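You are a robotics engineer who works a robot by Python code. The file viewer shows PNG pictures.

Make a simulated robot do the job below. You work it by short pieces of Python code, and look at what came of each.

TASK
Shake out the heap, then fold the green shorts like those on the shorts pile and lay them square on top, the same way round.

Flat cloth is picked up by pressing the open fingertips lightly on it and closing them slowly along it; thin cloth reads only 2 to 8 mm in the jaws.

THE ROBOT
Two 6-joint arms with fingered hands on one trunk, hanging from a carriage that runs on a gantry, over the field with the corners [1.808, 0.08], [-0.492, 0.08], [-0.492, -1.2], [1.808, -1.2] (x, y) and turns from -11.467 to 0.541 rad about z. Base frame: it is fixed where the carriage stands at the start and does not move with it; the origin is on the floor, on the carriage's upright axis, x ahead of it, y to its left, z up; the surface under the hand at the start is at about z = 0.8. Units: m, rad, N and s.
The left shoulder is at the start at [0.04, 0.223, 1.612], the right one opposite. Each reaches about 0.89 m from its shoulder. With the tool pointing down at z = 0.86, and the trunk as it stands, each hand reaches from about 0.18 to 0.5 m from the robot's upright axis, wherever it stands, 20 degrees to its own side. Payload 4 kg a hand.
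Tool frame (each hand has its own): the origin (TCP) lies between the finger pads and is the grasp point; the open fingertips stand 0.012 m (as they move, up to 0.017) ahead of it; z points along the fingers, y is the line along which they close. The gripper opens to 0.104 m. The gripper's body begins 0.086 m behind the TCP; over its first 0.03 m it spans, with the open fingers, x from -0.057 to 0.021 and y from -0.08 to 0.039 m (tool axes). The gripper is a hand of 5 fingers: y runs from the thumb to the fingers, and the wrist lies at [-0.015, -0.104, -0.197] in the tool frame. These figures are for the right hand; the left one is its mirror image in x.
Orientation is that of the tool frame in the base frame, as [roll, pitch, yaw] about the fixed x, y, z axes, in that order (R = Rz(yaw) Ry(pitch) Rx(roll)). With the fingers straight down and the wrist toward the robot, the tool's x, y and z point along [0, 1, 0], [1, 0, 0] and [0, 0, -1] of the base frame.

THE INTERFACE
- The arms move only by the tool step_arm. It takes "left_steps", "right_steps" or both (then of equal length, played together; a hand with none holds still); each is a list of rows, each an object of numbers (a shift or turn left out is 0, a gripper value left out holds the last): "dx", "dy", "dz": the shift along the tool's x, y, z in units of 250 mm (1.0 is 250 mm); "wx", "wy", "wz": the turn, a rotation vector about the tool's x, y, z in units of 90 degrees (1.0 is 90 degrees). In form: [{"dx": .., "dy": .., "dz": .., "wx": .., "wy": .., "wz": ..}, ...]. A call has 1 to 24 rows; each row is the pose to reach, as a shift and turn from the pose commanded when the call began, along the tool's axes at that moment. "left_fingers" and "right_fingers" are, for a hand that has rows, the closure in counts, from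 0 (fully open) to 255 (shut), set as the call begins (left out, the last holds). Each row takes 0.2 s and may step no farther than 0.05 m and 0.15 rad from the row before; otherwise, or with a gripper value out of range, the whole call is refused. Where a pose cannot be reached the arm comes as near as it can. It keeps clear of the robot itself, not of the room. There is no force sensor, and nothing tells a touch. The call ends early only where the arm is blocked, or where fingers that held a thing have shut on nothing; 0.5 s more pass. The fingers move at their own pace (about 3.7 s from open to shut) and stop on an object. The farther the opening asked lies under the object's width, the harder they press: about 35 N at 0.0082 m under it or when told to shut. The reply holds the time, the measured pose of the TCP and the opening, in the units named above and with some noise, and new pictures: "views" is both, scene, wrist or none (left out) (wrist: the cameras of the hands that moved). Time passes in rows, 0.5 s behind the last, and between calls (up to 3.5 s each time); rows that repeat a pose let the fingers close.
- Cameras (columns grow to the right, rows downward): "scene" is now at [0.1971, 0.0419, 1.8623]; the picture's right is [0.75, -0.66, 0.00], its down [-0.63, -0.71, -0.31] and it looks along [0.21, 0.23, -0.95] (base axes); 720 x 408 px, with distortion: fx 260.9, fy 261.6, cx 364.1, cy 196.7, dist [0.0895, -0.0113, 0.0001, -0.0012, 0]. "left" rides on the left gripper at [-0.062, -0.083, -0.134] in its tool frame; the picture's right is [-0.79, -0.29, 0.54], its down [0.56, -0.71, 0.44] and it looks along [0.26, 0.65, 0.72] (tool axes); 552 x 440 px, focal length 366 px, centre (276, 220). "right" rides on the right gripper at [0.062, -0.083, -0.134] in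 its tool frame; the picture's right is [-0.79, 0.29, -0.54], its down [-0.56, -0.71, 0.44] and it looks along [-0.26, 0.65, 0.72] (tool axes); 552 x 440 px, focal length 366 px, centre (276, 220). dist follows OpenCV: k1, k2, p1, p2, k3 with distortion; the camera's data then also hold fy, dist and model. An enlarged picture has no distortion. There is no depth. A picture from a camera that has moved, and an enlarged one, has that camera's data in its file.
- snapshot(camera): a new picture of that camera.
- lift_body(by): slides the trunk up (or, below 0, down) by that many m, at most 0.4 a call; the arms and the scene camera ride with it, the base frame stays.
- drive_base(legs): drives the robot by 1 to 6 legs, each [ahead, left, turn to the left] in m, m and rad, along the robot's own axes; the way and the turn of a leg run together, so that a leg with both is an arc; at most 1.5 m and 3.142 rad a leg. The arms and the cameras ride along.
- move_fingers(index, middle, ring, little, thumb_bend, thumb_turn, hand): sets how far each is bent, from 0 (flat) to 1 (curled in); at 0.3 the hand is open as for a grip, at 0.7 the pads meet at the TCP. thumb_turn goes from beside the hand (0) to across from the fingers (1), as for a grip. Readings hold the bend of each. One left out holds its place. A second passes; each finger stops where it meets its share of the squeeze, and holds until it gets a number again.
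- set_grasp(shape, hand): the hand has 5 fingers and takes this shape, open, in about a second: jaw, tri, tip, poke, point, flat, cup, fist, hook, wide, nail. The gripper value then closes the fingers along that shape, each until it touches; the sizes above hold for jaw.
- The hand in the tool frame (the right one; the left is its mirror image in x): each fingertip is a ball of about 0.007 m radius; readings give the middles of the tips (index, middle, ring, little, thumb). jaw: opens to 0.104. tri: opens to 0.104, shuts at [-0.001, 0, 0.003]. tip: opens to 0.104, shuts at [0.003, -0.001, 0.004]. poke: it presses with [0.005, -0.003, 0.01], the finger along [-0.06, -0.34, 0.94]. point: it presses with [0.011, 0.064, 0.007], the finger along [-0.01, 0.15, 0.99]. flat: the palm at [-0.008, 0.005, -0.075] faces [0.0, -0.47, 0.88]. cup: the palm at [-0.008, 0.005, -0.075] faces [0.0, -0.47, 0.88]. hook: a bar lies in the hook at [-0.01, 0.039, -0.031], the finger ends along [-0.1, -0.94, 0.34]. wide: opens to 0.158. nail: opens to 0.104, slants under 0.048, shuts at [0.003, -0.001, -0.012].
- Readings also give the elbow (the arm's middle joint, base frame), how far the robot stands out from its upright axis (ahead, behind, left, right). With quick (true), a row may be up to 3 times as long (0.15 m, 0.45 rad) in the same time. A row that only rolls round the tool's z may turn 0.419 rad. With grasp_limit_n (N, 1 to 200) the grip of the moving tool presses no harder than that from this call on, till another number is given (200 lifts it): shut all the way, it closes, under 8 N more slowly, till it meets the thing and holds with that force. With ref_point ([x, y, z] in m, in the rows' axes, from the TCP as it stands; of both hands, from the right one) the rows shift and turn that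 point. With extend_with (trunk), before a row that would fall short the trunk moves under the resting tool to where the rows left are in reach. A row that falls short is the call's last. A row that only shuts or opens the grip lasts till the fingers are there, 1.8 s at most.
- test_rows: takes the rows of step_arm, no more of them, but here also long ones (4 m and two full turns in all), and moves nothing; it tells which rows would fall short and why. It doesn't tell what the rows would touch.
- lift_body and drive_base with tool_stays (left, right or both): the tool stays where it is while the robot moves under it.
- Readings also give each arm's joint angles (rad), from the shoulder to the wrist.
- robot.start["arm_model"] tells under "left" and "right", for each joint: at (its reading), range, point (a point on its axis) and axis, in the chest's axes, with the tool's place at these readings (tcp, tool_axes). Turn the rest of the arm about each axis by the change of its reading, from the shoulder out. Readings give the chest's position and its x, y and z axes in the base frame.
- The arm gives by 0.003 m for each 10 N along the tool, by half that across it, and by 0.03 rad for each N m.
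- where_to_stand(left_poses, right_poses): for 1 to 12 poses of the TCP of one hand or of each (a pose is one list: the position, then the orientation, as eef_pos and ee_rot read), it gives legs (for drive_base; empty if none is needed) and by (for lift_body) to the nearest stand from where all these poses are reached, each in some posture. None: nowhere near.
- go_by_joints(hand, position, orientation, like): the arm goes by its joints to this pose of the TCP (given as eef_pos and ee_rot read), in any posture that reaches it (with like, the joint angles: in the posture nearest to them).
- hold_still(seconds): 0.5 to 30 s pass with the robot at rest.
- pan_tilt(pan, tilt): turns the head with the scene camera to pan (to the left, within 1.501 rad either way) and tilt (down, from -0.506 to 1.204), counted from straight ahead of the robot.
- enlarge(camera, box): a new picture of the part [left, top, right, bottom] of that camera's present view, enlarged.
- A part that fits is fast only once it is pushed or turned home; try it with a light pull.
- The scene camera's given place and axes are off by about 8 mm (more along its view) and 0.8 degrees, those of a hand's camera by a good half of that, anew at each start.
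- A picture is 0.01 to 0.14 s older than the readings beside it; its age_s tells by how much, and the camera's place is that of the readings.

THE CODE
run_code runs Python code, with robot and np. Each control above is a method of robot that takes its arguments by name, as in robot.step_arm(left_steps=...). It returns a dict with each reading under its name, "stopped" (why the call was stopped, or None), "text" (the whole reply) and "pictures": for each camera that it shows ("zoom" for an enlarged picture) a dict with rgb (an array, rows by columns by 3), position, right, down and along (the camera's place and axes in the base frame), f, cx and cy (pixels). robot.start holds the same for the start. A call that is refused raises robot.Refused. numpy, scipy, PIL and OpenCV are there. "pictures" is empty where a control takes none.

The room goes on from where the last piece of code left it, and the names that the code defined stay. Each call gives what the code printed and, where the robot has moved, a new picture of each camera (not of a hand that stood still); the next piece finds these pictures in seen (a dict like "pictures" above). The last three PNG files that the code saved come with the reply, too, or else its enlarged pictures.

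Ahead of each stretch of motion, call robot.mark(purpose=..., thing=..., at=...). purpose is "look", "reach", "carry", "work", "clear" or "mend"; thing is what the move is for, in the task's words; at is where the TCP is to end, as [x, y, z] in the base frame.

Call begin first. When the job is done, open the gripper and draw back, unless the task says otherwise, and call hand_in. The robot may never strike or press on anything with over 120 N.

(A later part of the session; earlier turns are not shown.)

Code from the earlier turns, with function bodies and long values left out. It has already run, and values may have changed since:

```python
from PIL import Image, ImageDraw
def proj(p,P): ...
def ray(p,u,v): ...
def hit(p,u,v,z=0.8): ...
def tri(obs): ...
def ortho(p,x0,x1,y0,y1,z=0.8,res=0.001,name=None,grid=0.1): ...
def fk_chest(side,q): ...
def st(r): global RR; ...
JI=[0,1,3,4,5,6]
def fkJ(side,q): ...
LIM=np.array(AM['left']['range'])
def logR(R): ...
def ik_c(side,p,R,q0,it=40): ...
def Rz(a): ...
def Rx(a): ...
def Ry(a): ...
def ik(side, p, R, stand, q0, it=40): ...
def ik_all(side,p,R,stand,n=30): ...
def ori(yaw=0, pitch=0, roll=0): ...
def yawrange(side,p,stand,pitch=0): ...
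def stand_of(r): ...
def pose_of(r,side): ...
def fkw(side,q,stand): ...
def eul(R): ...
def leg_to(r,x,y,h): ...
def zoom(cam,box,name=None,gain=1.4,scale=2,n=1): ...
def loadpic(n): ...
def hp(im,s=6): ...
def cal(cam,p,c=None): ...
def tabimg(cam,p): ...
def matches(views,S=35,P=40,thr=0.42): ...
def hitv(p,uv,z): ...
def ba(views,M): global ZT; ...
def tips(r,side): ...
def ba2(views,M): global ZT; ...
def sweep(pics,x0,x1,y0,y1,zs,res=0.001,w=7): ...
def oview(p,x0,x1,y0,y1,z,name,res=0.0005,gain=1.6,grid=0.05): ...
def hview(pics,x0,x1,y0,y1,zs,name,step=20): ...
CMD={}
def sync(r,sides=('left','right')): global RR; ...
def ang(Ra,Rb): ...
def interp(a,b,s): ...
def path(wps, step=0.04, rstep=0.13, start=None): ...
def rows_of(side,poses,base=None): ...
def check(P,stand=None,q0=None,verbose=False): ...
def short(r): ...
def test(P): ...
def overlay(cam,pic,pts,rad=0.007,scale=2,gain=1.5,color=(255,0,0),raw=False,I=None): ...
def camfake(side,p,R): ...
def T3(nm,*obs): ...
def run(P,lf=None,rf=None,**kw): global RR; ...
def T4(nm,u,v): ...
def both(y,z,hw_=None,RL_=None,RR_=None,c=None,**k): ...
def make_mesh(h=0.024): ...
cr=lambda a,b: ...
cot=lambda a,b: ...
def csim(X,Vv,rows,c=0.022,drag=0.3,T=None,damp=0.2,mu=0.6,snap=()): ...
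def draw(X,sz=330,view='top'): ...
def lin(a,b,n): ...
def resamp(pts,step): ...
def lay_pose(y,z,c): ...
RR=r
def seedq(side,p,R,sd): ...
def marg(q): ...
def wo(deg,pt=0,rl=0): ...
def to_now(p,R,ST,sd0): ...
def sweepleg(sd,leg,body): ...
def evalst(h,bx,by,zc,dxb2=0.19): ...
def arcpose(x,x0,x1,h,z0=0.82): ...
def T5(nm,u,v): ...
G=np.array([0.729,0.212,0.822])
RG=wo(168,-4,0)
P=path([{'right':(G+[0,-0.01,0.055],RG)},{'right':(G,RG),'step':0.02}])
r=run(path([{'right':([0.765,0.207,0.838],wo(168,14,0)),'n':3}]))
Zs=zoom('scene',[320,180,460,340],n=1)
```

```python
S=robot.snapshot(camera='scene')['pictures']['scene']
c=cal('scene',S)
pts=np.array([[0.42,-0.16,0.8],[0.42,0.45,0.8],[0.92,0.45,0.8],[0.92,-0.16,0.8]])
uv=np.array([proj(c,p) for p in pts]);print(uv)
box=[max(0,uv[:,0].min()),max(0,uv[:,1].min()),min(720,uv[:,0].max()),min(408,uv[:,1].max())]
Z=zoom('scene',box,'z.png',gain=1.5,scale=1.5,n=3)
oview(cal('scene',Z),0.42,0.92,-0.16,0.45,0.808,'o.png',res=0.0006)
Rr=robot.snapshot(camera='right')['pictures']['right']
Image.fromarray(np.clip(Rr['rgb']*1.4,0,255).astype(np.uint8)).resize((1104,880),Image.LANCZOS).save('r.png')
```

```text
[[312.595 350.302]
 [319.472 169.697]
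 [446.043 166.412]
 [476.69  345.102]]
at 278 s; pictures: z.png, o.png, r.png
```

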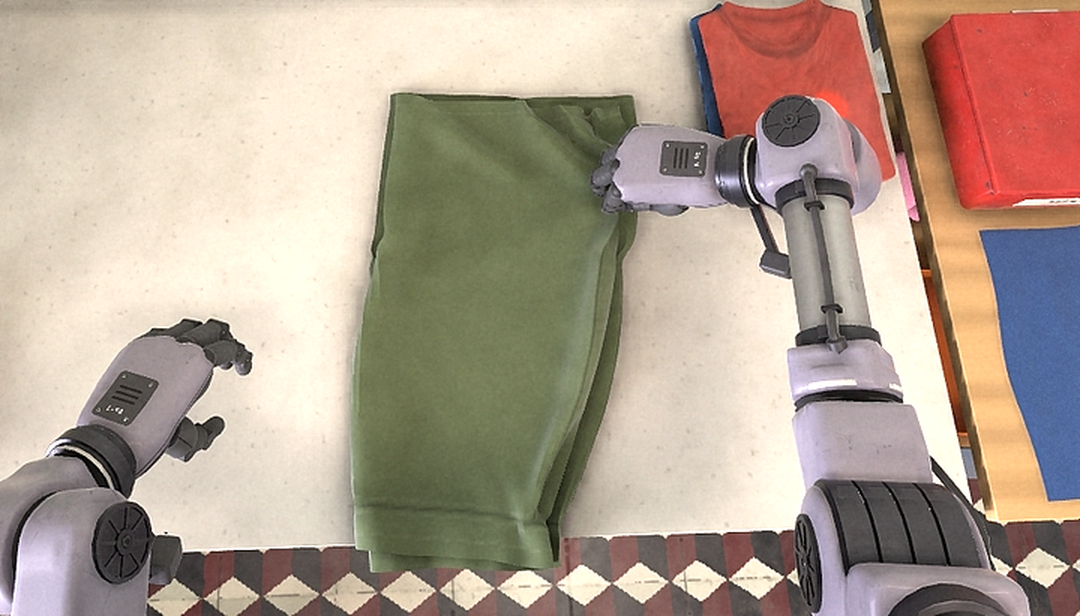

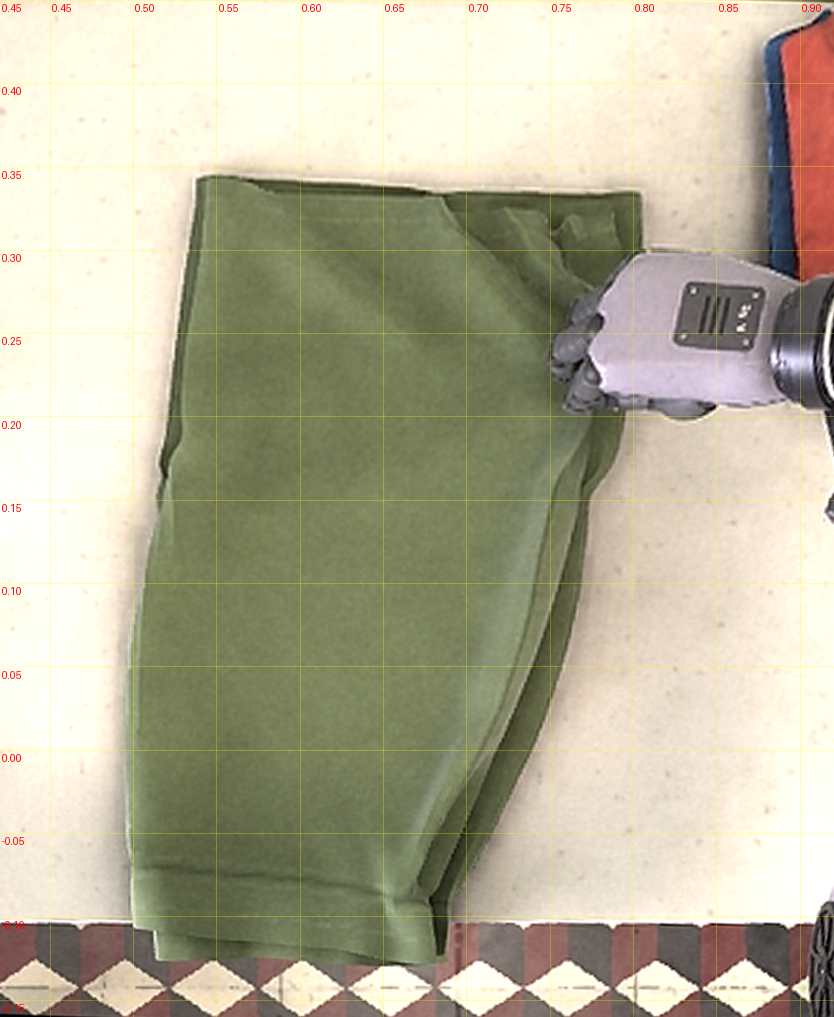

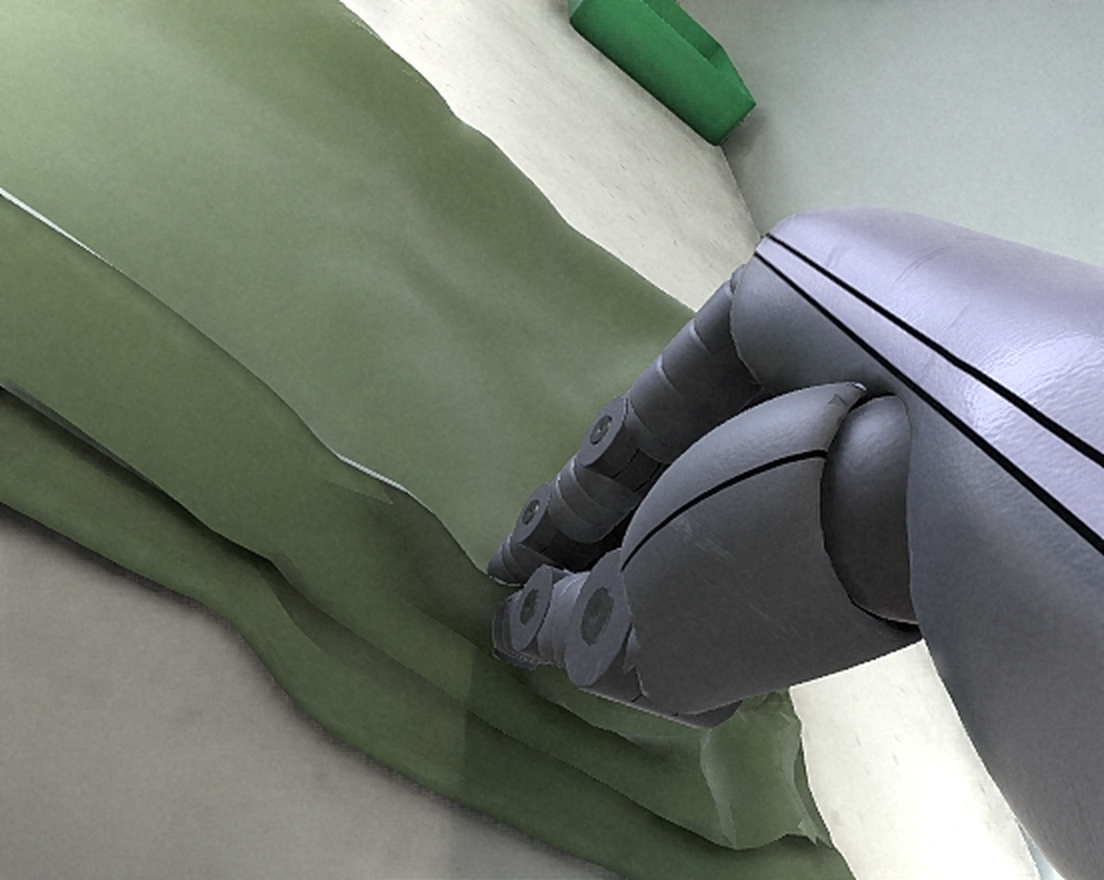

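```python
R=CMD['right'][1]
robot.mark(purpose='mend',thing='green shorts, side seam laid down',at=[0.773,0.208,0.827])
P=path([{'right':([0.773,0.208,0.827],R),'n':2}]);check(P);run(P)
robot.mark(purpose='clear',thing='green shorts',at=[0.80,0.22,0.90])
run(path([{'right':(CMD['right'][0],R),'n':1}]),rf=165)
P=path([{'right':([0.782,0.208,0.86],R),'n':2},{'right':([0.815,0.21,0.905],R),'n':2}]);check(P);r=run(P)
Z=zoom('scene',box,'z.png',gain=1.5,scale=1.5,n=3)
oview(cal('scene',Z),0.42,0.92,-0.16,0.45,0.808,'o.png',res=0.0006)
Rr=robot.snapshot(camera='right')['pictures']['right']
Image.fromarray(np.clip(Rr['rgb']*1.4,0,255).astype(np.uint8)).resize((1104,880),Image.LANCZOS).save('r.png')
```

```text
right 2 rows; bad [] maxjump 0.04 margin 0.35 end [ 0.244  0.169  0.     1.101  1.081 -1.357 -1.682]
t 278.5 stopped None | L [0.395, 0.0279, 0.9168] 0.0371 | R [0.7722, 0.2076, 0.8275] 0.0 | chest [0.562, -0.2281, 1.4598]
t 279.9 stopped None | L [0.395, 0.0278, 0.9168] 0.0371 | R [0.7726, 0.208, 0.8278] 0.0359 | chest [0.562, -0.2281, 1.4598]
right 4 rows; bad [] maxjump 0.08 margin 0.37 end [ 0.174  0.301  0.     1.413  1.181 -1.484 -1.471]
t 281.3 stopped None | L [0.3948, 0.0279, 0.9168] 0.0371 | R [0.8149, 0.2099, 0.9053] 0.0357 | chest [0.5619, -0.2281, 1.4598]
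at 281 s; pictures: scene, right, z.png, o.png, r.png
```

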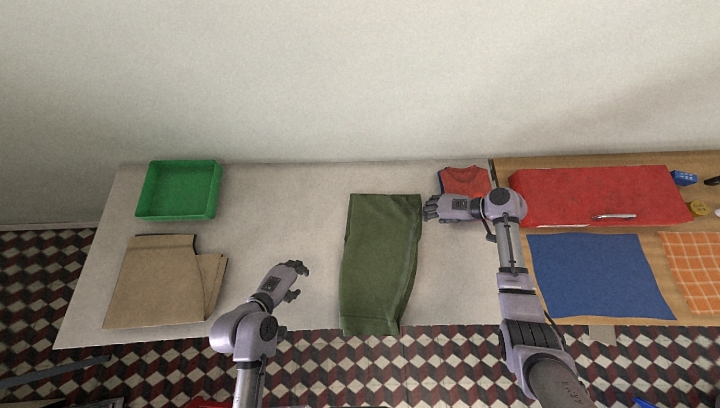

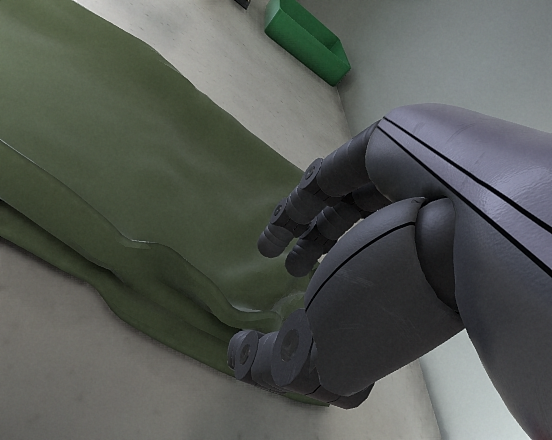

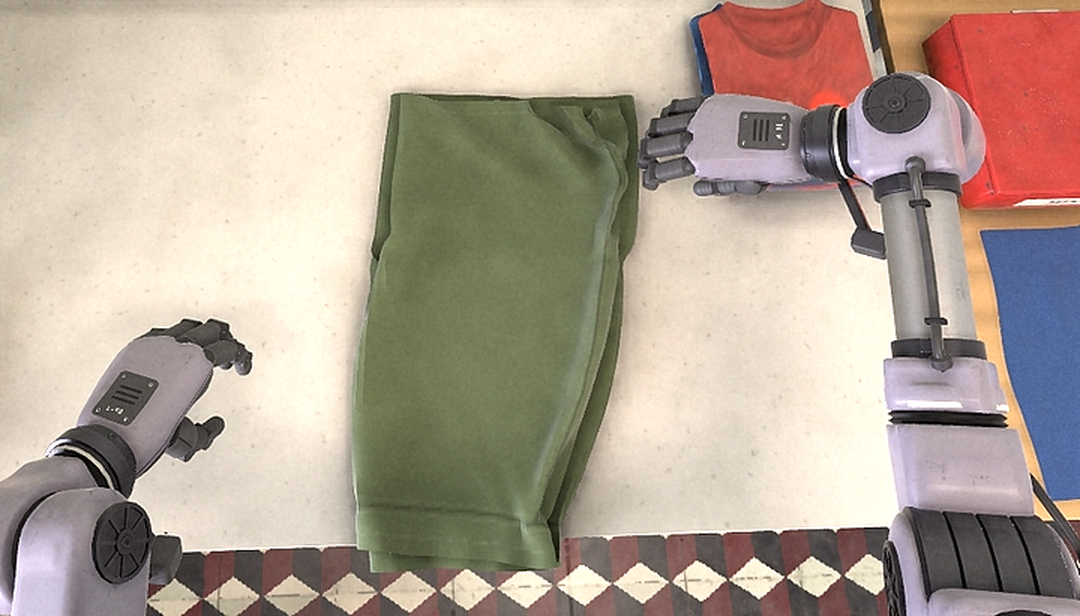

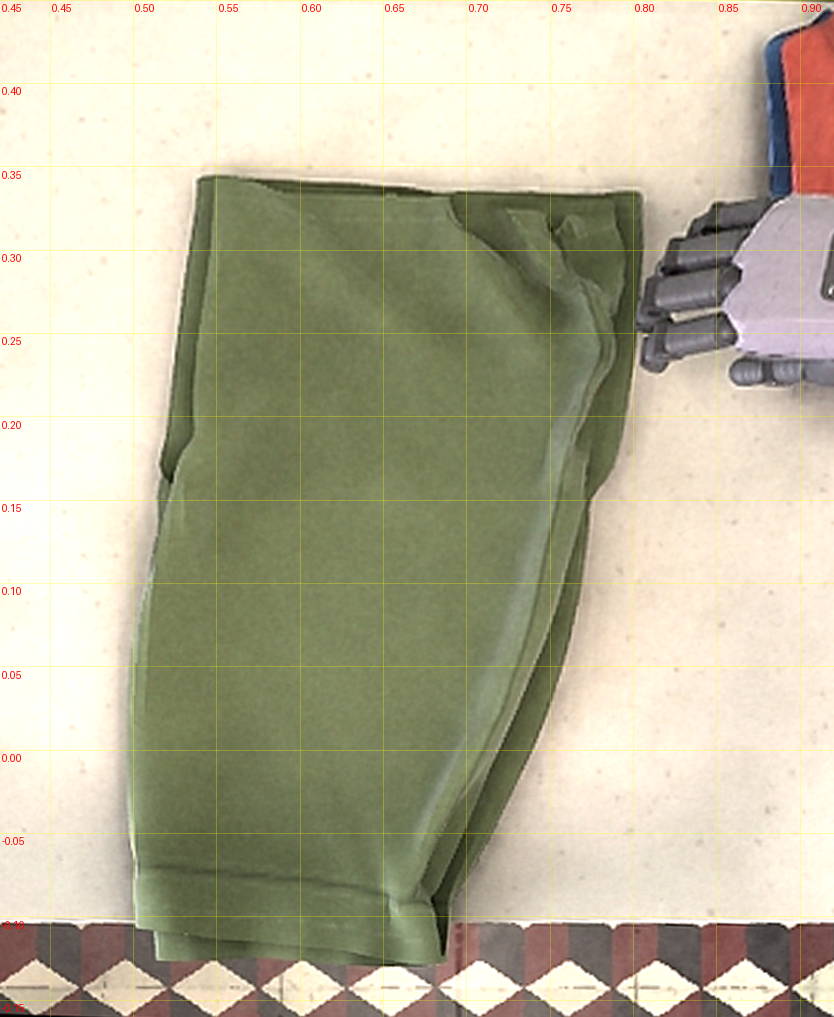

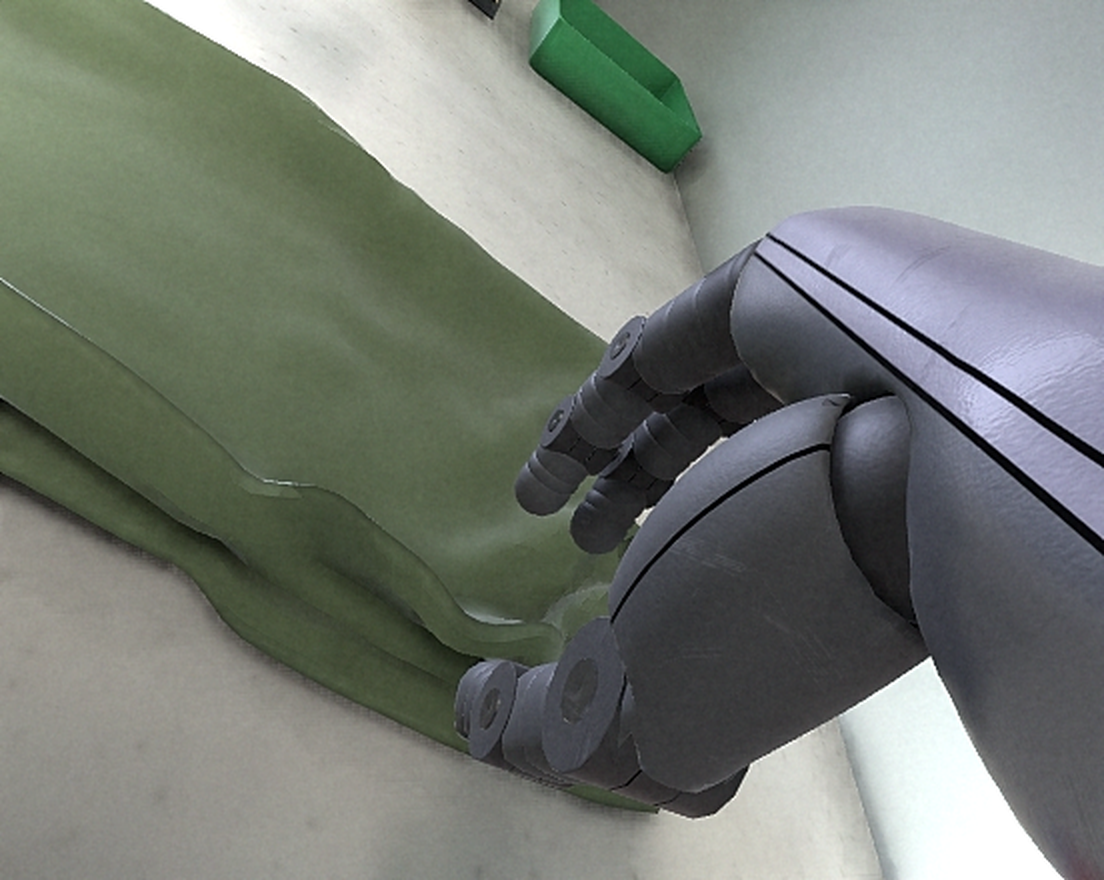

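```python
c=cal('scene',seen['scene'])
u,v=proj(c,np.array([0.74,0.29,0.81]));print(u,v)
Zc=zoom('scene',[u-45,v-26,u+45,v+26],'z.png',gain=1.9,scale=1.6,n=6)
oview(cal('scene',Zc),0.62,0.84,0.2,0.37,0.812,'o.png',res=0.00025,gain=2.0,grid=0.02)
u,v=proj(c,np.array([0.59,-0.09,0.81]));print(u,v)
Zw=zoom('scene',[u-50,v-28,u+50,v+28],'w.png',gain=1.9,scale=1.6,n=6)
```

```text
404.30502199059003 205.2623506015212
367.7931709213032 321.636400722654
at 281 s; pictures: z.png, o.png, w.png
```

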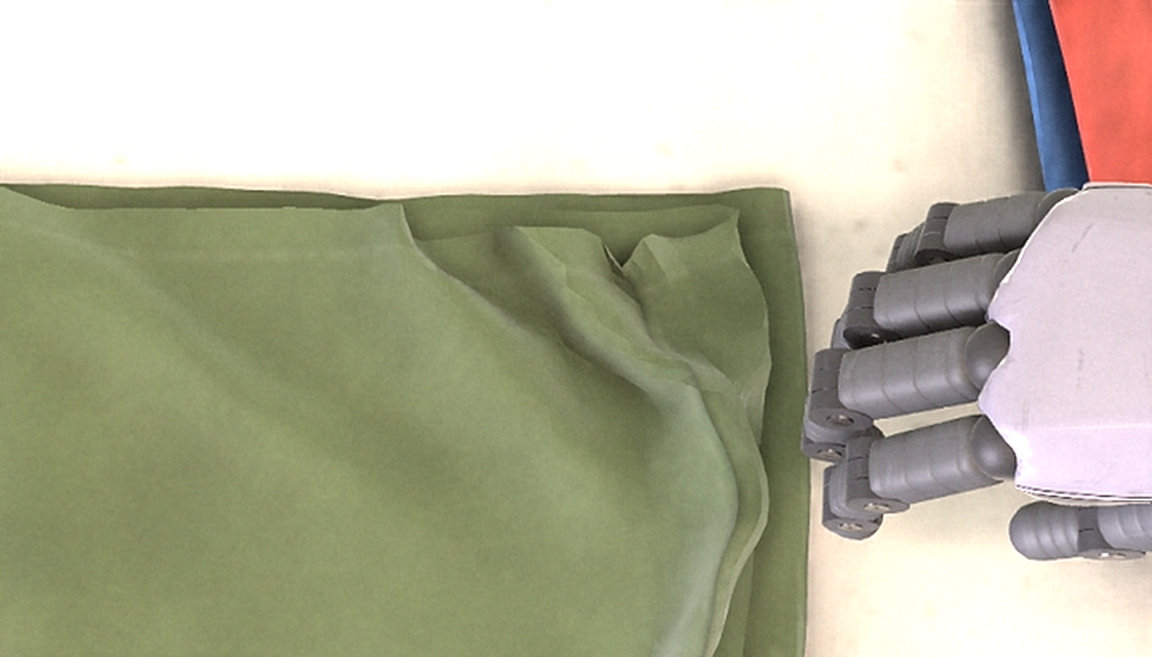

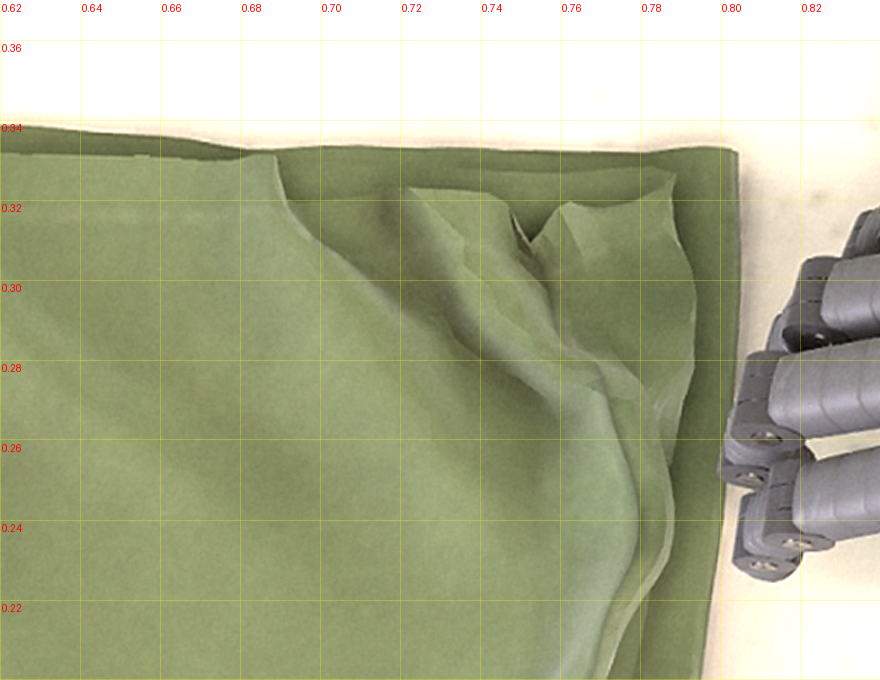

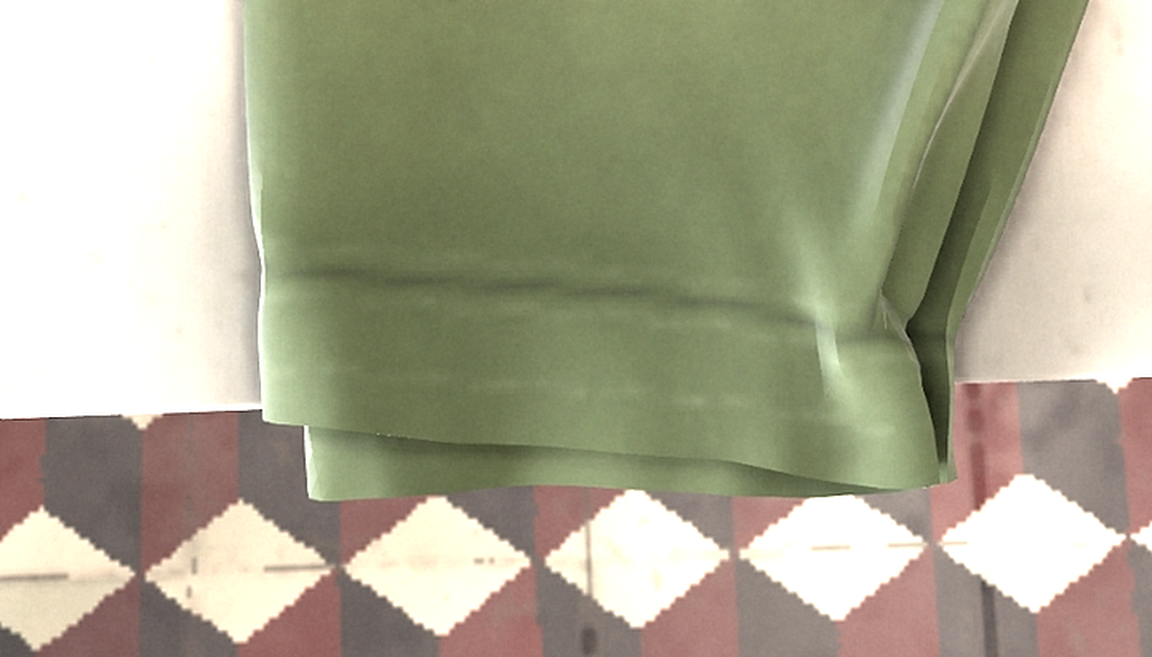

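```python
L=robot.snapshot(camera='left')['pictures']['left']
Image.fromarray(np.clip(L['rgb']*1.4,0,255).astype(np.uint8)).resize((1104,880),Image.LANCZOS).save('l.png')
print(proj(cal('left',L),np.array([0.75,0.31,0.82])),L['position'])
Rr=robot.snapshot(camera='right')['pictures']['right']
print(proj(cal('right',Rr),np.array([0.75,0.31,0.82])),Rr['position'])
```

```text
[408.064  14.223] [ 0.397 -0.073  1.053]
[308.862 319.259] [0.912 0.126 1.015]
at 281 s; pictures: l.png
```

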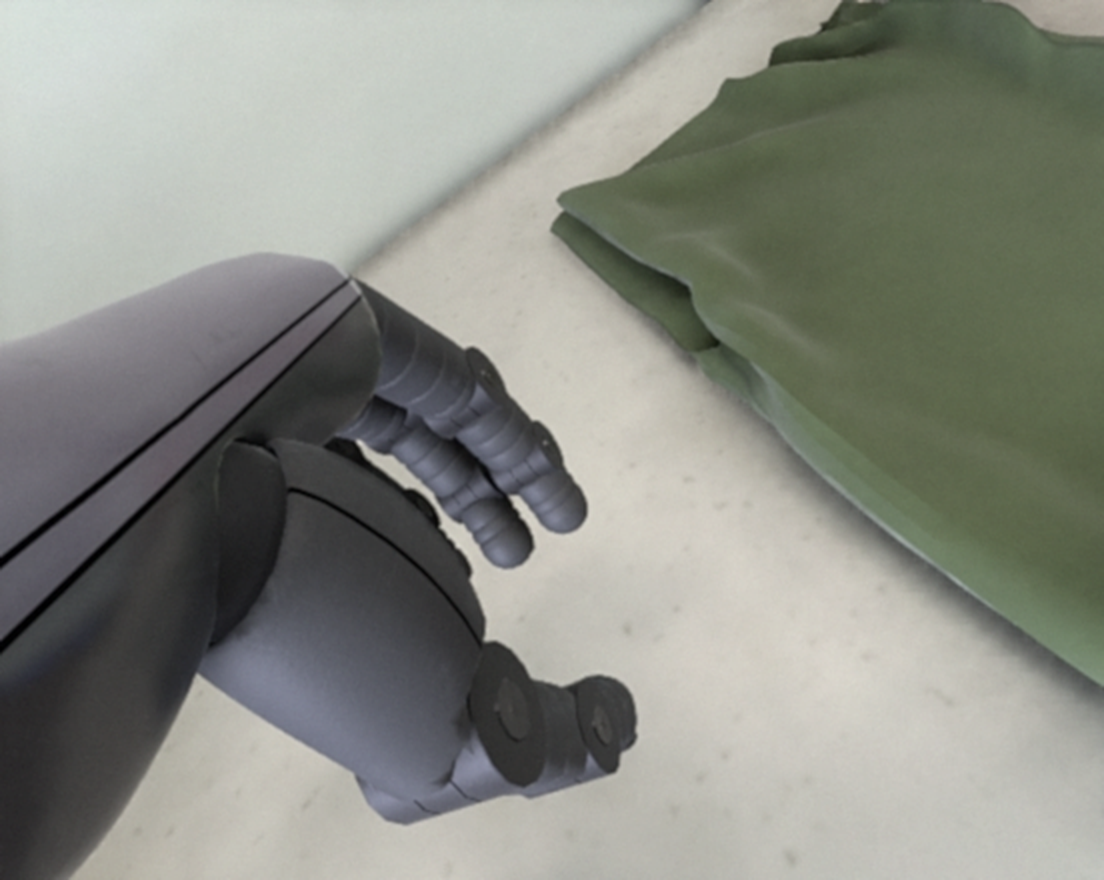

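```python
Zl=zoom('left',[345,0,475,90],'l.png',gain=2.2,scale=2,n=6)
Zc=zoom('scene',[404-45,205-26,404+45,205+26],'z.png',gain=1.9,scale=2,n=6)
print(Zl['rgb'].shape,Zc['rgb'].shape)
```

```text
(440, 552, 3) (411, 720, 3)
at 281 s; pictures: l.png, z.png
```

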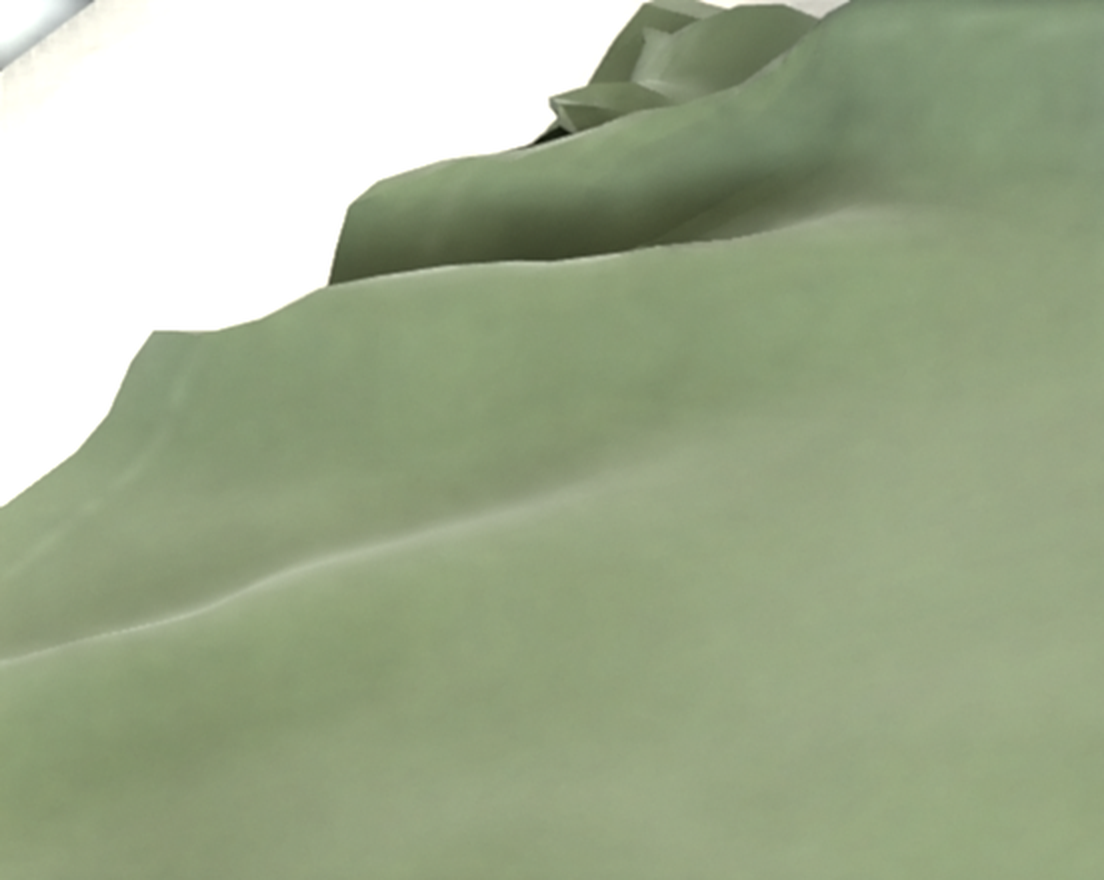

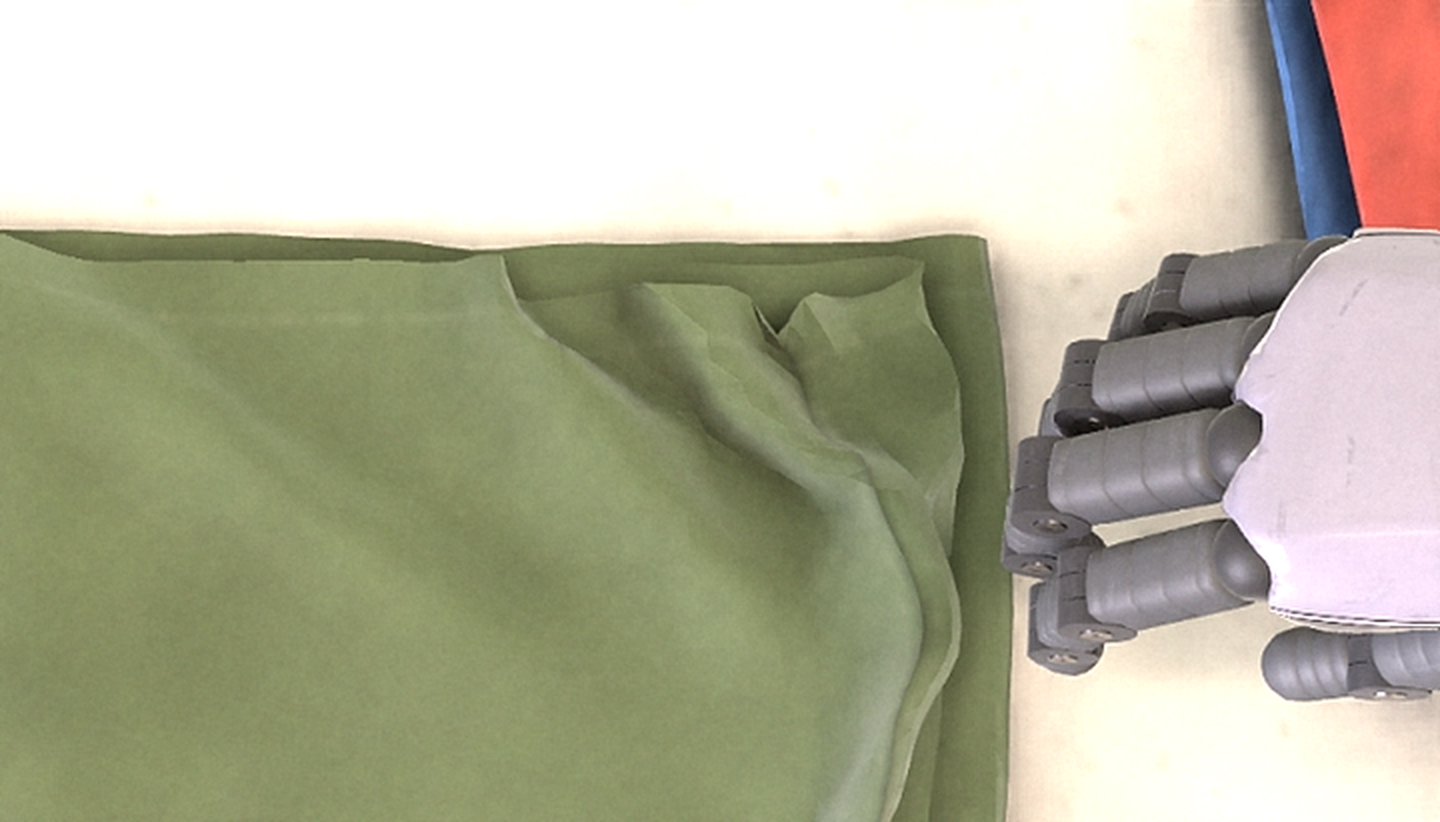

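```python
cs=cal('scene',Zc);cl=cal('left',Zl)
T3('crest1',(cs,502,256),(cl,154,331))
T3('crest2',(cs,645,284),(cl,349,206))
T3('crest2b',(cs,735,286),(cl,378,182))
T3('notch',(cs,760,308),(cl,551,99))
T3('c3',(cs,815,293),(cl,643,30))
T3('corner',(cs,922,262),(cl,650,2))
```

```text
crest1 [0.688 0.327 0.821] [[-0.1, 0.1], [-0.1, 0.1]]
crest2 [0.721 0.319 0.823] [[-0.1, 0.0], [-0.0, 0.1]]
crest2b [0.739 0.324 0.817] [[-9.6, -8.0], [19.6, -4.3]]
notch [0.749 0.31  0.823] [[4.7, 4.5], [-10.6, 2.2]]
c3 [0.764 0.31  0.825] [[9.5, 9.5], [-22.1, 4.2]]
corner [0.788 0.325 0.816] [[0.8, 0.8], [-1.8, 0.5]]
at 281 s; pictures: none, as the robot has not moved
```

```python
cS=cal('scene',Z);cL=cal('left',L)
T3('top inner hem corner',(cS,405/0.75,96/0.75),(cL,560,197))
T3('bottom inner hem corner',(cS,393/0.75,94/0.75),(cL,553,229))
tipsS=np.array([[0.006,0.007,0.004],[-0.01,0.007,0.004],[-0.026,0.008,0],[-0.045,0.009,-0.012],[0,-0.008,0.003]])
for hd,pt,rl in [(168,14,0),(168,0,0),(168,5,10),(168,5,-10),(160,8,0),(175,8,0)]:
    R=wo(hd,pt,rl);print(hd,pt,rl,(tipsS@R.T)[:,2].round(4))
    P=path([{'right':([0.71,0.26,0.87],R)},{'right':([0.70,0.275,0.823],R)},{'right':([0.81,0.31,0.823],R)}]);check(P)
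print(RR['right_fingertips'])
```

```text
top inner hem corner [0.554 0.336 0.821] [[-0.7, -0.3], [0.8, -0.2]]
bottom inner hem corner [0.541 0.346 0.8  ] [[0.3, 0.2], [-0.4, 0.1]]
168 14 0 [-0.002 -0.002  0.002  0.014 -0.005]
right 9 rows; bad [(6, np.float64(0.003)), (7, np.float64(0.022)), (8, np.float64(0.039))] maxjump 0.27 margin 0.21 end [ 0.635  0.177  0.     0.528  1.07  -1.325 -1.879]
168 0 0 [-0.004 -0.004  0.     0.012 -0.003]
right 9 rows; bad [(8, np.float64(0.017))] maxjump 0.24 margin 0.11 end [ 0.686  0.1    0.     0.482  0.769 -1.207 -1.754]
168 5 10 [-0.002 -0.005 -0.004  0.005 -0.004]
right 9 rows; bad [(5, np.float64(0.024)), (6, np.float64(0.02)), (7, np.float64(0.033)), (8, np.float64(0.048))] maxjump 0.40 margin 0.16 end [ 0.632  0.125  0.     0.62   0.825 -1.43  -1.629]
168 5 -10 [-0.004 -0.002  0.005  0.02  -0.004]
right 9 rows; bad [] maxjump 0.21 margin 0.13 end [ 0.572  0.136  0.     0.632  0.936 -1.132 -1.895]
160 8 0 [-0.003 -0.003  0.001  0.013 -0.004]
right 9 rows; bad [(8, np.float64(0.031))] maxjump 0.26 margin 0.16 end [ 0.72   0.153  0.     0.351  1.004 -1.126 -1.831]
175 8 0 [-0.003 -0.003  0.001  0.013 -0.004]
right 9 rows; bad [(6, np.float64(0.006)), (7, np.float64(0.021)), (8, np.float64(0.037))] maxjump 0.54 margin 0.02 end [ 0.895  0.138  0.     0.054  0.922 -1.222 -2.095]
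[[0.0076, 0.0256, 0.0039], [-0.0099, 0.0252, 0.004], [-0.0283, 0.0245, 0.0001], [-0.0493, 0.0263, -0.0116], [0.0008, -0.0265, 0.0028]]
at 281 s; pictures: none, as the robot has not moved
```

```python
print(stand_of(RR), LIM, JI)
print(RR['text'][:1800])
```

```text
(0.5619, -0.2281, 1.4598, np.float64(1.538691303879077)) [[-1.152  2.967]
 [-0.19   2.566]
 [ 0.     0.   ]
 [ 0.035  2.513]
 [-2.862  2.862]
 [-2.007  2.007]
 [-3.002  3.002]] [0, 1, 3, 4, 5, 6]
time_s: 281.3
left_eef_pos: [0.3948, 0.0279, 0.9168]
left_ee_rot: [3.052, 0.21, 2.816]
left_grip_width: 0.0371
left_shape: jaw
left_bend: [0.56, 0.56, 0.56, 0.56, 0.55, 1.0]
left_fingertips: [[-0.0075, 0.0261, 0.0036], [0.0102, 0.0262, 0.0039], [0.0273, 0.0259, -0.0005], [0.0492, 0.0266, -0.0116], [-0.0004, -0.0265, 0.0028]]
left_joint angles: [-0.681, -0.086, 0.0, 2.196, 0.428, -0.902, -0.45]
left_elbow: [0.364, -0.374, 1.174]
right_eef_pos: [0.8149, 0.2099, 0.9053]
right_ee_rot: [2.895, 0.0, -1.78]
right_grip_width: 0.0357
right_shape: jaw
right_bend: [0.56, 0.55, 0.56, 0.56, 0.57, 1.0]
right_fingertips: [[0.0076, 0.0256, 0.0039], [-0.0099, 0.0252, 0.004], [-0.0283, 0.0245, 0.0001], [-0.0493, 0.0263, -0.0116], [0.0008, -0.0265, 0.0028]]
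right_joint angles: [0.173, 0.302, 0.0, 1.414, 1.183, -1.484, -1.47]
right_elbow: [0.891, -0.112, 1.141]
right joints allow a turn about the tool's z of: [2.269, -1.047]
trunk travel left (down, up): [-0.633, 0.167]
robot x, y, heading: [0.5654, -0.2301, 1.542]
stands out: [0.51, 0.22, 0.32, 0.44]
chest position: [0.5619, -0.2281, 1.4598]
chest axes: [[0.0321, 0.9995, 0.0], [-0.9995, 0.0321, 0.0], [0.0, 0.0, 1.0]]
head pan, tilt: [0.0, 1.199]
at 281 s; pictures: none, as the robot has not moved
```

```python
H=np.pi/2
def qs(side,p,R,sd):
    s=1 if side=='right' else -1
    outs=[]
    for q0 in ([-0.3,0.0,0,1.9,0.6*s,-0.6,-0.4*s],[0.2,0.0,0,1.2,0.5*s,-0.9,-0.4*s],[-0.3,0.0,0,1.9,-0.6*s,-0.6,0.4*s]):
        q,e=ik(side,np.array(p),R,sd,np.array(q0),80)
        if e<1e-3:return q
    return None
for cz in (1.46,):
  for rl in (25,35):
    for yw in (0,15):
      print('--- chest',cz,'roll',rl,'yaw',yw)
      for by,y,z,pt in [(-0.45,-0.11,0.81,45),(-0.50,-0.11,0.81,45),(-0.50,-0.11,0.81,35),(-0.45,-0.15,0.81,45),(-0.45,0.0,0.97,20),(-0.15,0.25,0.97,0),(-0.10,0.36,0.83,-20),(-0.15,0.36,0.83,-20),(-0.10,0.36,0.83,-35)]:
        sd=(0.595,by,cz,H)
        print(by,y,z,pt,qs('right',[0.663,y,z],ori(yw,pt,rl),sd))
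```

```text
--- chest 1.46 roll 25 yaw 0
-0.45 -0.11 0.81 45 [-0.286 -0.006  0.     1.059  2.634 -0.771 -2.495]
-0.5 -0.11 0.81 45 [-0.165 -0.007  0.     0.974  2.616 -0.739 -2.471]
-0.5 -0.11 0.81 35 [-0.252 -0.041  0.     1.276  2.205 -0.431 -2.022]
-0.45 -0.15 0.81 45 [-0.371 -0.005  0.     1.097  2.656 -0.812 -2.526]
-0.45 0.0 0.97 20 None
-0.15 0.25 0.97 0 None
-0.1 0.36 0.83 -20 None
-0.15 0.36 0.83 -20 None
-0.1 0.36 0.83 -35 None
--- chest 1.46 roll 25 yaw 15
-0.45 -0.11 0.81 45 [-0.231  0.055  0.     1.1    2.288 -0.842 -2.179]
-0.5 -0.11 0.81 45 [-0.101  0.05   0.     0.992  2.263 -0.83  -2.153]
-0.5 -0.11 0.81 35 [-0.185  0.006  0.     1.268  1.838 -0.621 -1.698]
-0.45 -0.15 0.81 45 [-0.322  0.059  0.     1.153  2.32  -0.865 -2.218]
-0.45 0.0 0.97 20 None
-0.15 0.25 0.97 0 None
-0.1 0.36 0.83 -20 None
-0.15 0.36 0.83 -20 [ 0.442 -0.19   0.     0.84   0.272 -1.042 -0.098]
-0.1 0.36 0.83 -35 None
--- chest 1.46 roll 35 yaw 0
-0.45 -0.11 0.81 45 [-0.213  0.037  0.     0.962  2.526 -0.899 -2.287]
-0.5 -0.11 0.81 45 [-0.082  0.035  0.     0.851  2.511 -0.885 -2.27 ]
-0.5 -0.11 0.81 35 [-0.184  0.014  0.     1.159  2.203 -0.604 -1.884]
-0.45 -0.15 0.81 45 [-0.303  0.039  0.     1.014  2.547 -0.929 -2.316]
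-0.45 0.0 0.97 20 None
-0.15 0.25 0.97 0 None
-0.1 0.36 0.83 -20 [ 0.15  -0.176  0.     1.221  0.359 -1.023  0.162]
-0.15 0.36 0.83 -20 [ 0.327 -0.155  0.     0.983  0.396 -0.958  0.152]
-0.1 0.36 0.83 -35 [ 0.311 -0.16   0.     1.016  0.341 -1.203  0.301]
--- chest 1.46 roll 35 yaw 15
-0.45 -0.11 0.81 45 [-0.128  0.088  0.     0.944  2.241 -1.013 -2.051]
-0.5 -0.11 0.81 45 [ 0.025  0.083  0.     0.781  2.232 -1.025 -2.056]
-0.5 -0.11 0.81 35 [-0.088  0.059  0.     1.101  1.932 -0.803 -1.667]
-0.45 -0.15 0.81 45 [-0.228  0.093  0.     1.023  2.262 -1.022 -2.074]
-0.45 0.0 0.97 20 [-0.142 -0.111  0.     1.847  0.828 -0.971 -0.437]
-0.15 0.25 0.97 0 None
-0.1 0.36 0.83 -20 [ 0.263 -0.145  0.     1.089  0.459 -1.141 -0.088]
-0.15 0.36 0.83 -20 [ 0.474 -0.126  0.     0.771  0.513 -1.04  -0.134]
-0.1 0.36 0.83 -35 [ 0.449 -0.155  0.     0.806  0.371 -1.252  0.054]
at 281 s; pictures: none, as the robot has not moved
```

```python
for cz in (1.46,1.50):
  for rl,yw in ((35,20),(42,15),(42,22),(35,28)):
      print('--- chest',cz,'roll',rl,'yaw',yw)
      for by,y,z,pt in [(-0.47,-0.11,0.81,45),(-0.47,-0.02,0.95,25),(-0.47,0.03,0.98,15),(-0.15,0.25,0.97,0),(-0.15,0.25,0.97,-15),(-0.15,0.30,0.9,-15),(-0.15,0.36,0.83,-20),(-0.13,0.36,0.83,-30)]:
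        sd=(0.595,by,cz,H)
        print(by,y,z,pt,qs('right',[0.665,y,z],ori(yw,pt,rl),sd))
```

```text
--- chest 1.46 roll 35 yaw 20
-0.47 -0.11 0.81 45 [-0.025  0.101  0.     0.848  2.16  -1.078 -2.   ]
-0.47 -0.02 0.95 25 [-0.115 -0.029  0.     1.736  1.065 -0.934 -0.647]
-0.47 0.03 0.98 15 [ 0.067 -0.08   0.     1.693  0.801 -1.112 -0.359]
-0.15 0.25 0.97 0 [-0.116 -0.176  0.     1.931  0.561 -1.366 -0.189]
-0.15 0.25 0.97 -15 None
-0.15 0.3 0.9 -15 [ 0.158 -0.159  0.     1.449  0.461 -1.357 -0.106]
-0.15 0.36 0.83 -20 [ 0.54  -0.116  0.     0.666  0.546 -1.055 -0.235]
-0.13 0.36 0.83 -30 [ 0.6   -0.136  0.     0.557  0.449 -1.133 -0.118]
--- chest 1.46 roll 42 yaw 15
-0.47 -0.11 0.81 45 [ 0.054  0.106  0.     0.668  2.224 -1.178 -2.023]
-0.47 -0.02 0.95 25 [-0.116  0.004  0.     1.698  1.192 -0.892 -0.63 ]
-0.47 0.03 0.98 15 [ 0.052 -0.046  0.     1.672  0.911 -1.049 -0.304]
-0.15 0.25 0.97 0 [-0.145 -0.119  0.     1.922  0.683 -1.281 -0.086]
-0.15 0.25 0.97 -15 [-0.031 -0.163  0.     1.858  0.526 -1.515  0.102]
-0.15 0.3 0.9 -15 [ 0.127 -0.112  0.     1.459  0.594 -1.296 -0.006]
-0.15 0.36 0.83 -20 [ 0.514 -0.079  0.     0.678  0.693 -1.03  -0.184]
-0.13 0.36 0.83 -30 [ 0.549 -0.096  0.     0.622  0.588 -1.125 -0.045]
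--- chest 1.46 roll 42 yaw 22
-0.47 -0.11 0.81 45 [ 0.177  0.116  0.     0.49   2.126 -1.295 -2.026]
-0.47 -0.02 0.95 25 [-0.052  0.043  0.     1.634  1.263 -1.004 -0.682]
-0.47 0.03 0.98 15 [ 0.115 -0.007  0.     1.604  1.003 -1.144 -0.382]
-0.15 0.25 0.97 0 [-0.088 -0.083  0.     1.875  0.757 -1.364 -0.15 ]
-0.15 0.25 0.97 -15 [ 0.022 -0.143  0.     1.806  0.575 -1.586  0.024]
-0.15 0.3 0.9 -15 [ 0.186 -0.099  0.     1.39   0.631 -1.365 -0.103]
-0.15 0.36 0.83 -20 None
-0.13 0.36 0.83 -30 None
--- chest 1.46 roll 35 yaw 28
-0.47 -0.11 0.81 45 [ 0.069  0.114  0.     0.74   2.051 -1.194 -1.961]
-0.47 -0.02 0.95 25 [-0.044  0.018  0.     1.668  1.155 -1.055 -0.713]
-0.47 0.03 0.98 15 [ 0.136 -0.037  0.     1.62   0.906 -1.212 -0.449]
-0.15 0.25 0.97 0 [-0.056 -0.137  0.     1.881  0.64  -1.455 -0.265]
-0.15 0.25 0.97 -15 None
-0.15 0.3 0.9 -15 [ 0.218 -0.147  0.     1.377  0.499 -1.425 -0.22 ]
-0.15 0.36 0.83 -20 None
-0.13 0.36 0.83 -30 None
--- chest 1.5 roll 35 yaw 20
-0.47 -0.11 0.81 45 None
-0.47 -0.02 0.95 25 [-0.084 -0.012  0.     1.583  1.167 -0.879 -0.785]
-0.47 0.03 0.98 15 [ 0.079 -0.065  0.     1.559  0.865 -1.029 -0.46 ]
-0.15 0.25 0.97 0 [-0.114 -0.151  0.     1.807  0.601 -1.26  -0.252]
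-0.15 0.25 0.97 -15 None
-0.15 0.3 0.9 -15 [ 0.186 -0.141  0.     1.288  0.497 -1.239 -0.17 ]
-0.15 0.36 0.83 -20 None
-0.13 0.36 0.83 -30 None
--- chest 1.5 roll 42 yaw 15
-0.47 -0.11 0.81 45 None
-0.47 -0.02 0.95 25 [-0.078  0.019  0.     1.534  1.307 -0.852 -0.785]
-0.47 0.03 0.98 15 [ 0.07  -0.032  0.     1.531  0.987 -0.977 -0.421]
-0.15 0.25 0.97 0 [-0.137 -0.099  0.     1.793  0.728 -1.184 -0.164]
-0.15 0.25 0.97 -15 [-0.031 -0.142  0.     1.733  0.553 -1.406  0.042]
-0.15 0.3 0.9 -15 [ 0.16  -0.097  0.     1.291  0.635 -1.186 -0.087]
-0.15 0.36 0.83 -20 None
-0.13 0.36 0.83 -30 None
--- chest 1.5 roll 42 yaw 22
-0.47 -0.11 0.81 45 None
-0.47 -0.02 0.95 25 [-0.011  0.05   0.     1.464  1.353 -0.972 -0.833]
-0.47 0.03 0.98 15 [ 0.136  0.001  0.     1.456  1.065 -1.079 -0.503]
-0.15 0.25 0.97 0 [-0.08  -0.069  0.     1.744  0.792 -1.273 -0.236]
-0.15 0.25 0.97 -15 [ 0.023 -0.126  0.     1.68   0.595 -1.48  -0.043]
-0.15 0.3 0.9 -15 [ 0.223 -0.087  0.     1.213  0.667 -1.254 -0.191]
-0.15 0.36 0.83 -20 None
-0.13 0.36 0.83 -30 None
--- chest 1.5 roll 35 yaw 28
-0.47 -0.11 0.81 45 None
-0.47 -0.02 0.95 25 [-0.01   0.026  0.     1.507  1.234 -1.009 -0.851]
-0.47 0.03 0.98 15 [ 0.151 -0.027  0.     1.48   0.957 -1.137 -0.557]
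-0.15 0.25 0.97 0 [-0.054 -0.118  0.     1.755  0.671 -1.354 -0.337]
-0.15 0.25 0.97 -15 [ 0.059 -0.186  0.     1.666  0.456 -1.554 -0.181]
-0.15 0.3 0.9 -15 [ 0.25  -0.131  0.     1.207  0.53  -1.305 -0.29 ]
-0.15 0.36 0.83 -20 None
-0.13 0.36 0.83 -30 None
at 281 s; pictures: none, as the robot has not moved
```

```python
tp=np.array(RR['right_fingertips'])
for hd,pt,rl in [(190,-5,-8),(180,-5,-10),(180,-10,-12),(170,-8,-10),(185,-12,-15),(175,-15,-10)]:
    R=wo(hd,pt,rl);off=tp@R.T
    mid=(off[0]+off[1])/2
    a=np.array([0.752,0.300,0])-mid;a[2]=0.8125+0.007-off[:2,2].min()
    b=a+[0.048,0.017,0]
    print(hd,pt,rl,a,(a+off).round(3).tolist())
    P=path([{'right':(a+[0,-0.015,0.035],R)},{'right':(a,R)},{'right':(b,R),'step':0.012},{'right':(b+[0.005,-0.01,0.03],R)}]);check(P)
```

```text
190 -5 -8 [0.777 0.303 0.827] [[0.753, 0.291, 0.82], [0.751, 0.309, 0.822], [0.748, 0.326, 0.828], [0.741, 0.344, 0.843], [0.803, 0.307, 0.826]]
right 11 rows; bad [(5, np.float64(0.003)), (6, np.float64(0.018)), (7, np.float64(0.02)), (8, np.float64(0.021)), (9, np.float64(0.026))] maxjump 0.55 margin 0.21 end [ 0.693  0.103  0.     0.573  0.667 -1.367 -2.071]
180 -5 -10 [0.777 0.298 0.827] [[0.752, 0.291, 0.82], [0.752, 0.309, 0.822], [0.752, 0.326, 0.83], [0.749, 0.345, 0.844], [0.804, 0.298, 0.826]]
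right 11 rows; bad [] maxjump 0.45 margin 0.21 end [ 0.521  0.113  0.     0.877  0.69  -1.347 -1.86 ]
180 -10 -12 [0.776 0.298 0.829] [[0.752, 0.291, 0.82], [0.752, 0.309, 0.823], [0.751, 0.326, 0.831], [0.747, 0.344, 0.846], [0.803, 0.298, 0.831]]
right 11 rows; bad [] maxjump 0.28 margin 0.17 end [ 0.463  0.078  0.     0.989  0.573 -1.336 -1.822]
170 -8 -10 [0.776 0.294 0.828] [[0.751, 0.292, 0.82], [0.753, 0.308, 0.822], [0.756, 0.326, 0.83], [0.756, 0.345, 0.844], [0.802, 0.289, 0.829]]
right 11 rows; bad [] maxjump 0.26 margin 0.17 end [ 0.426  0.085  0.     1.04   0.589 -1.293 -1.64 ]
185 -12 -15 [0.776 0.3   0.83 ] [[0.753, 0.292, 0.82], [0.751, 0.308, 0.824], [0.748, 0.325, 0.832], [0.742, 0.342, 0.848], [0.803, 0.302, 0.833]]
right 12 rows; bad [] maxjump 0.26 margin 0.16 end [ 0.447  0.07   0.     1.019  0.55  -1.341 -1.922]
175 -15 -10 [0.775 0.296 0.831] [[0.751, 0.291, 0.82], [0.753, 0.309, 0.822], [0.753, 0.326, 0.829], [0.749, 0.345, 0.844], [0.802, 0.294, 0.835]]
right 12 rows; bad [] maxjump 0.26 margin 0.12 end [ 0.449  0.032  0.     1.022  0.423 -1.325 -1.68 ]
at 281 s; pictures: none, as the robot has not moved
```

```python
R=wo(178,-10,-10);off=tp@R.T;mid=(off[0]+off[1])/2
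a=np.array([0.750,0.301,0])-mid;a[2]=0.8135+0.007-off[:2,2].min();b=a+[0.048,0.016,0];print(a,b)
P=path([{'right':(a+[0.003,-0.012,0.032],R),'step':0.035},{'right':(a,R),'n':2},{'right':(a,R),'n':1},{'right':(b,R),'step':0.012},{'right':(b+[0.006,-0.008,0.03],R),'n':1},{'right':([0.85,0.20,0.93],wo(160,0,0))}]);check(P)
robot.mark(purpose='mend',thing='green shorts, ripple at the hem corner',at=b.tolist())
r=run(P)
Zc=zoom('scene',[404-45,205-26,404+45,205+26],'z.png',gain=1.9,scale=1.6,n=6)
oview(cal('scene',Zc),0.62,0.84,0.2,0.37,0.815,'o.png',res=0.00025,gain=2.0,grid=0.02)
Z=zoom('scene',box,None,n=3)
oview(cal('scene',Z),0.42,0.92,-0.16,0.45,0.808,'o2.png',res=0.0006)
```

```text
[0.774 0.298 0.83 ] [0.822 0.314 0.83 ]
right 17 rows; bad [] maxjump 0.28 margin 0.17 end [ 0.097  0.303  0.     1.656  0.91  -1.513 -1.19 ]
t 285.3 stopped None | L [0.3947, 0.0279, 0.9168] 0.0371 | R [0.8494, 0.2003, 0.9306] 0.0357 | chest [0.5619, -0.2281, 1.4598]
at 285 s; pictures: scene, right, z.png, o.png, o2.png
```

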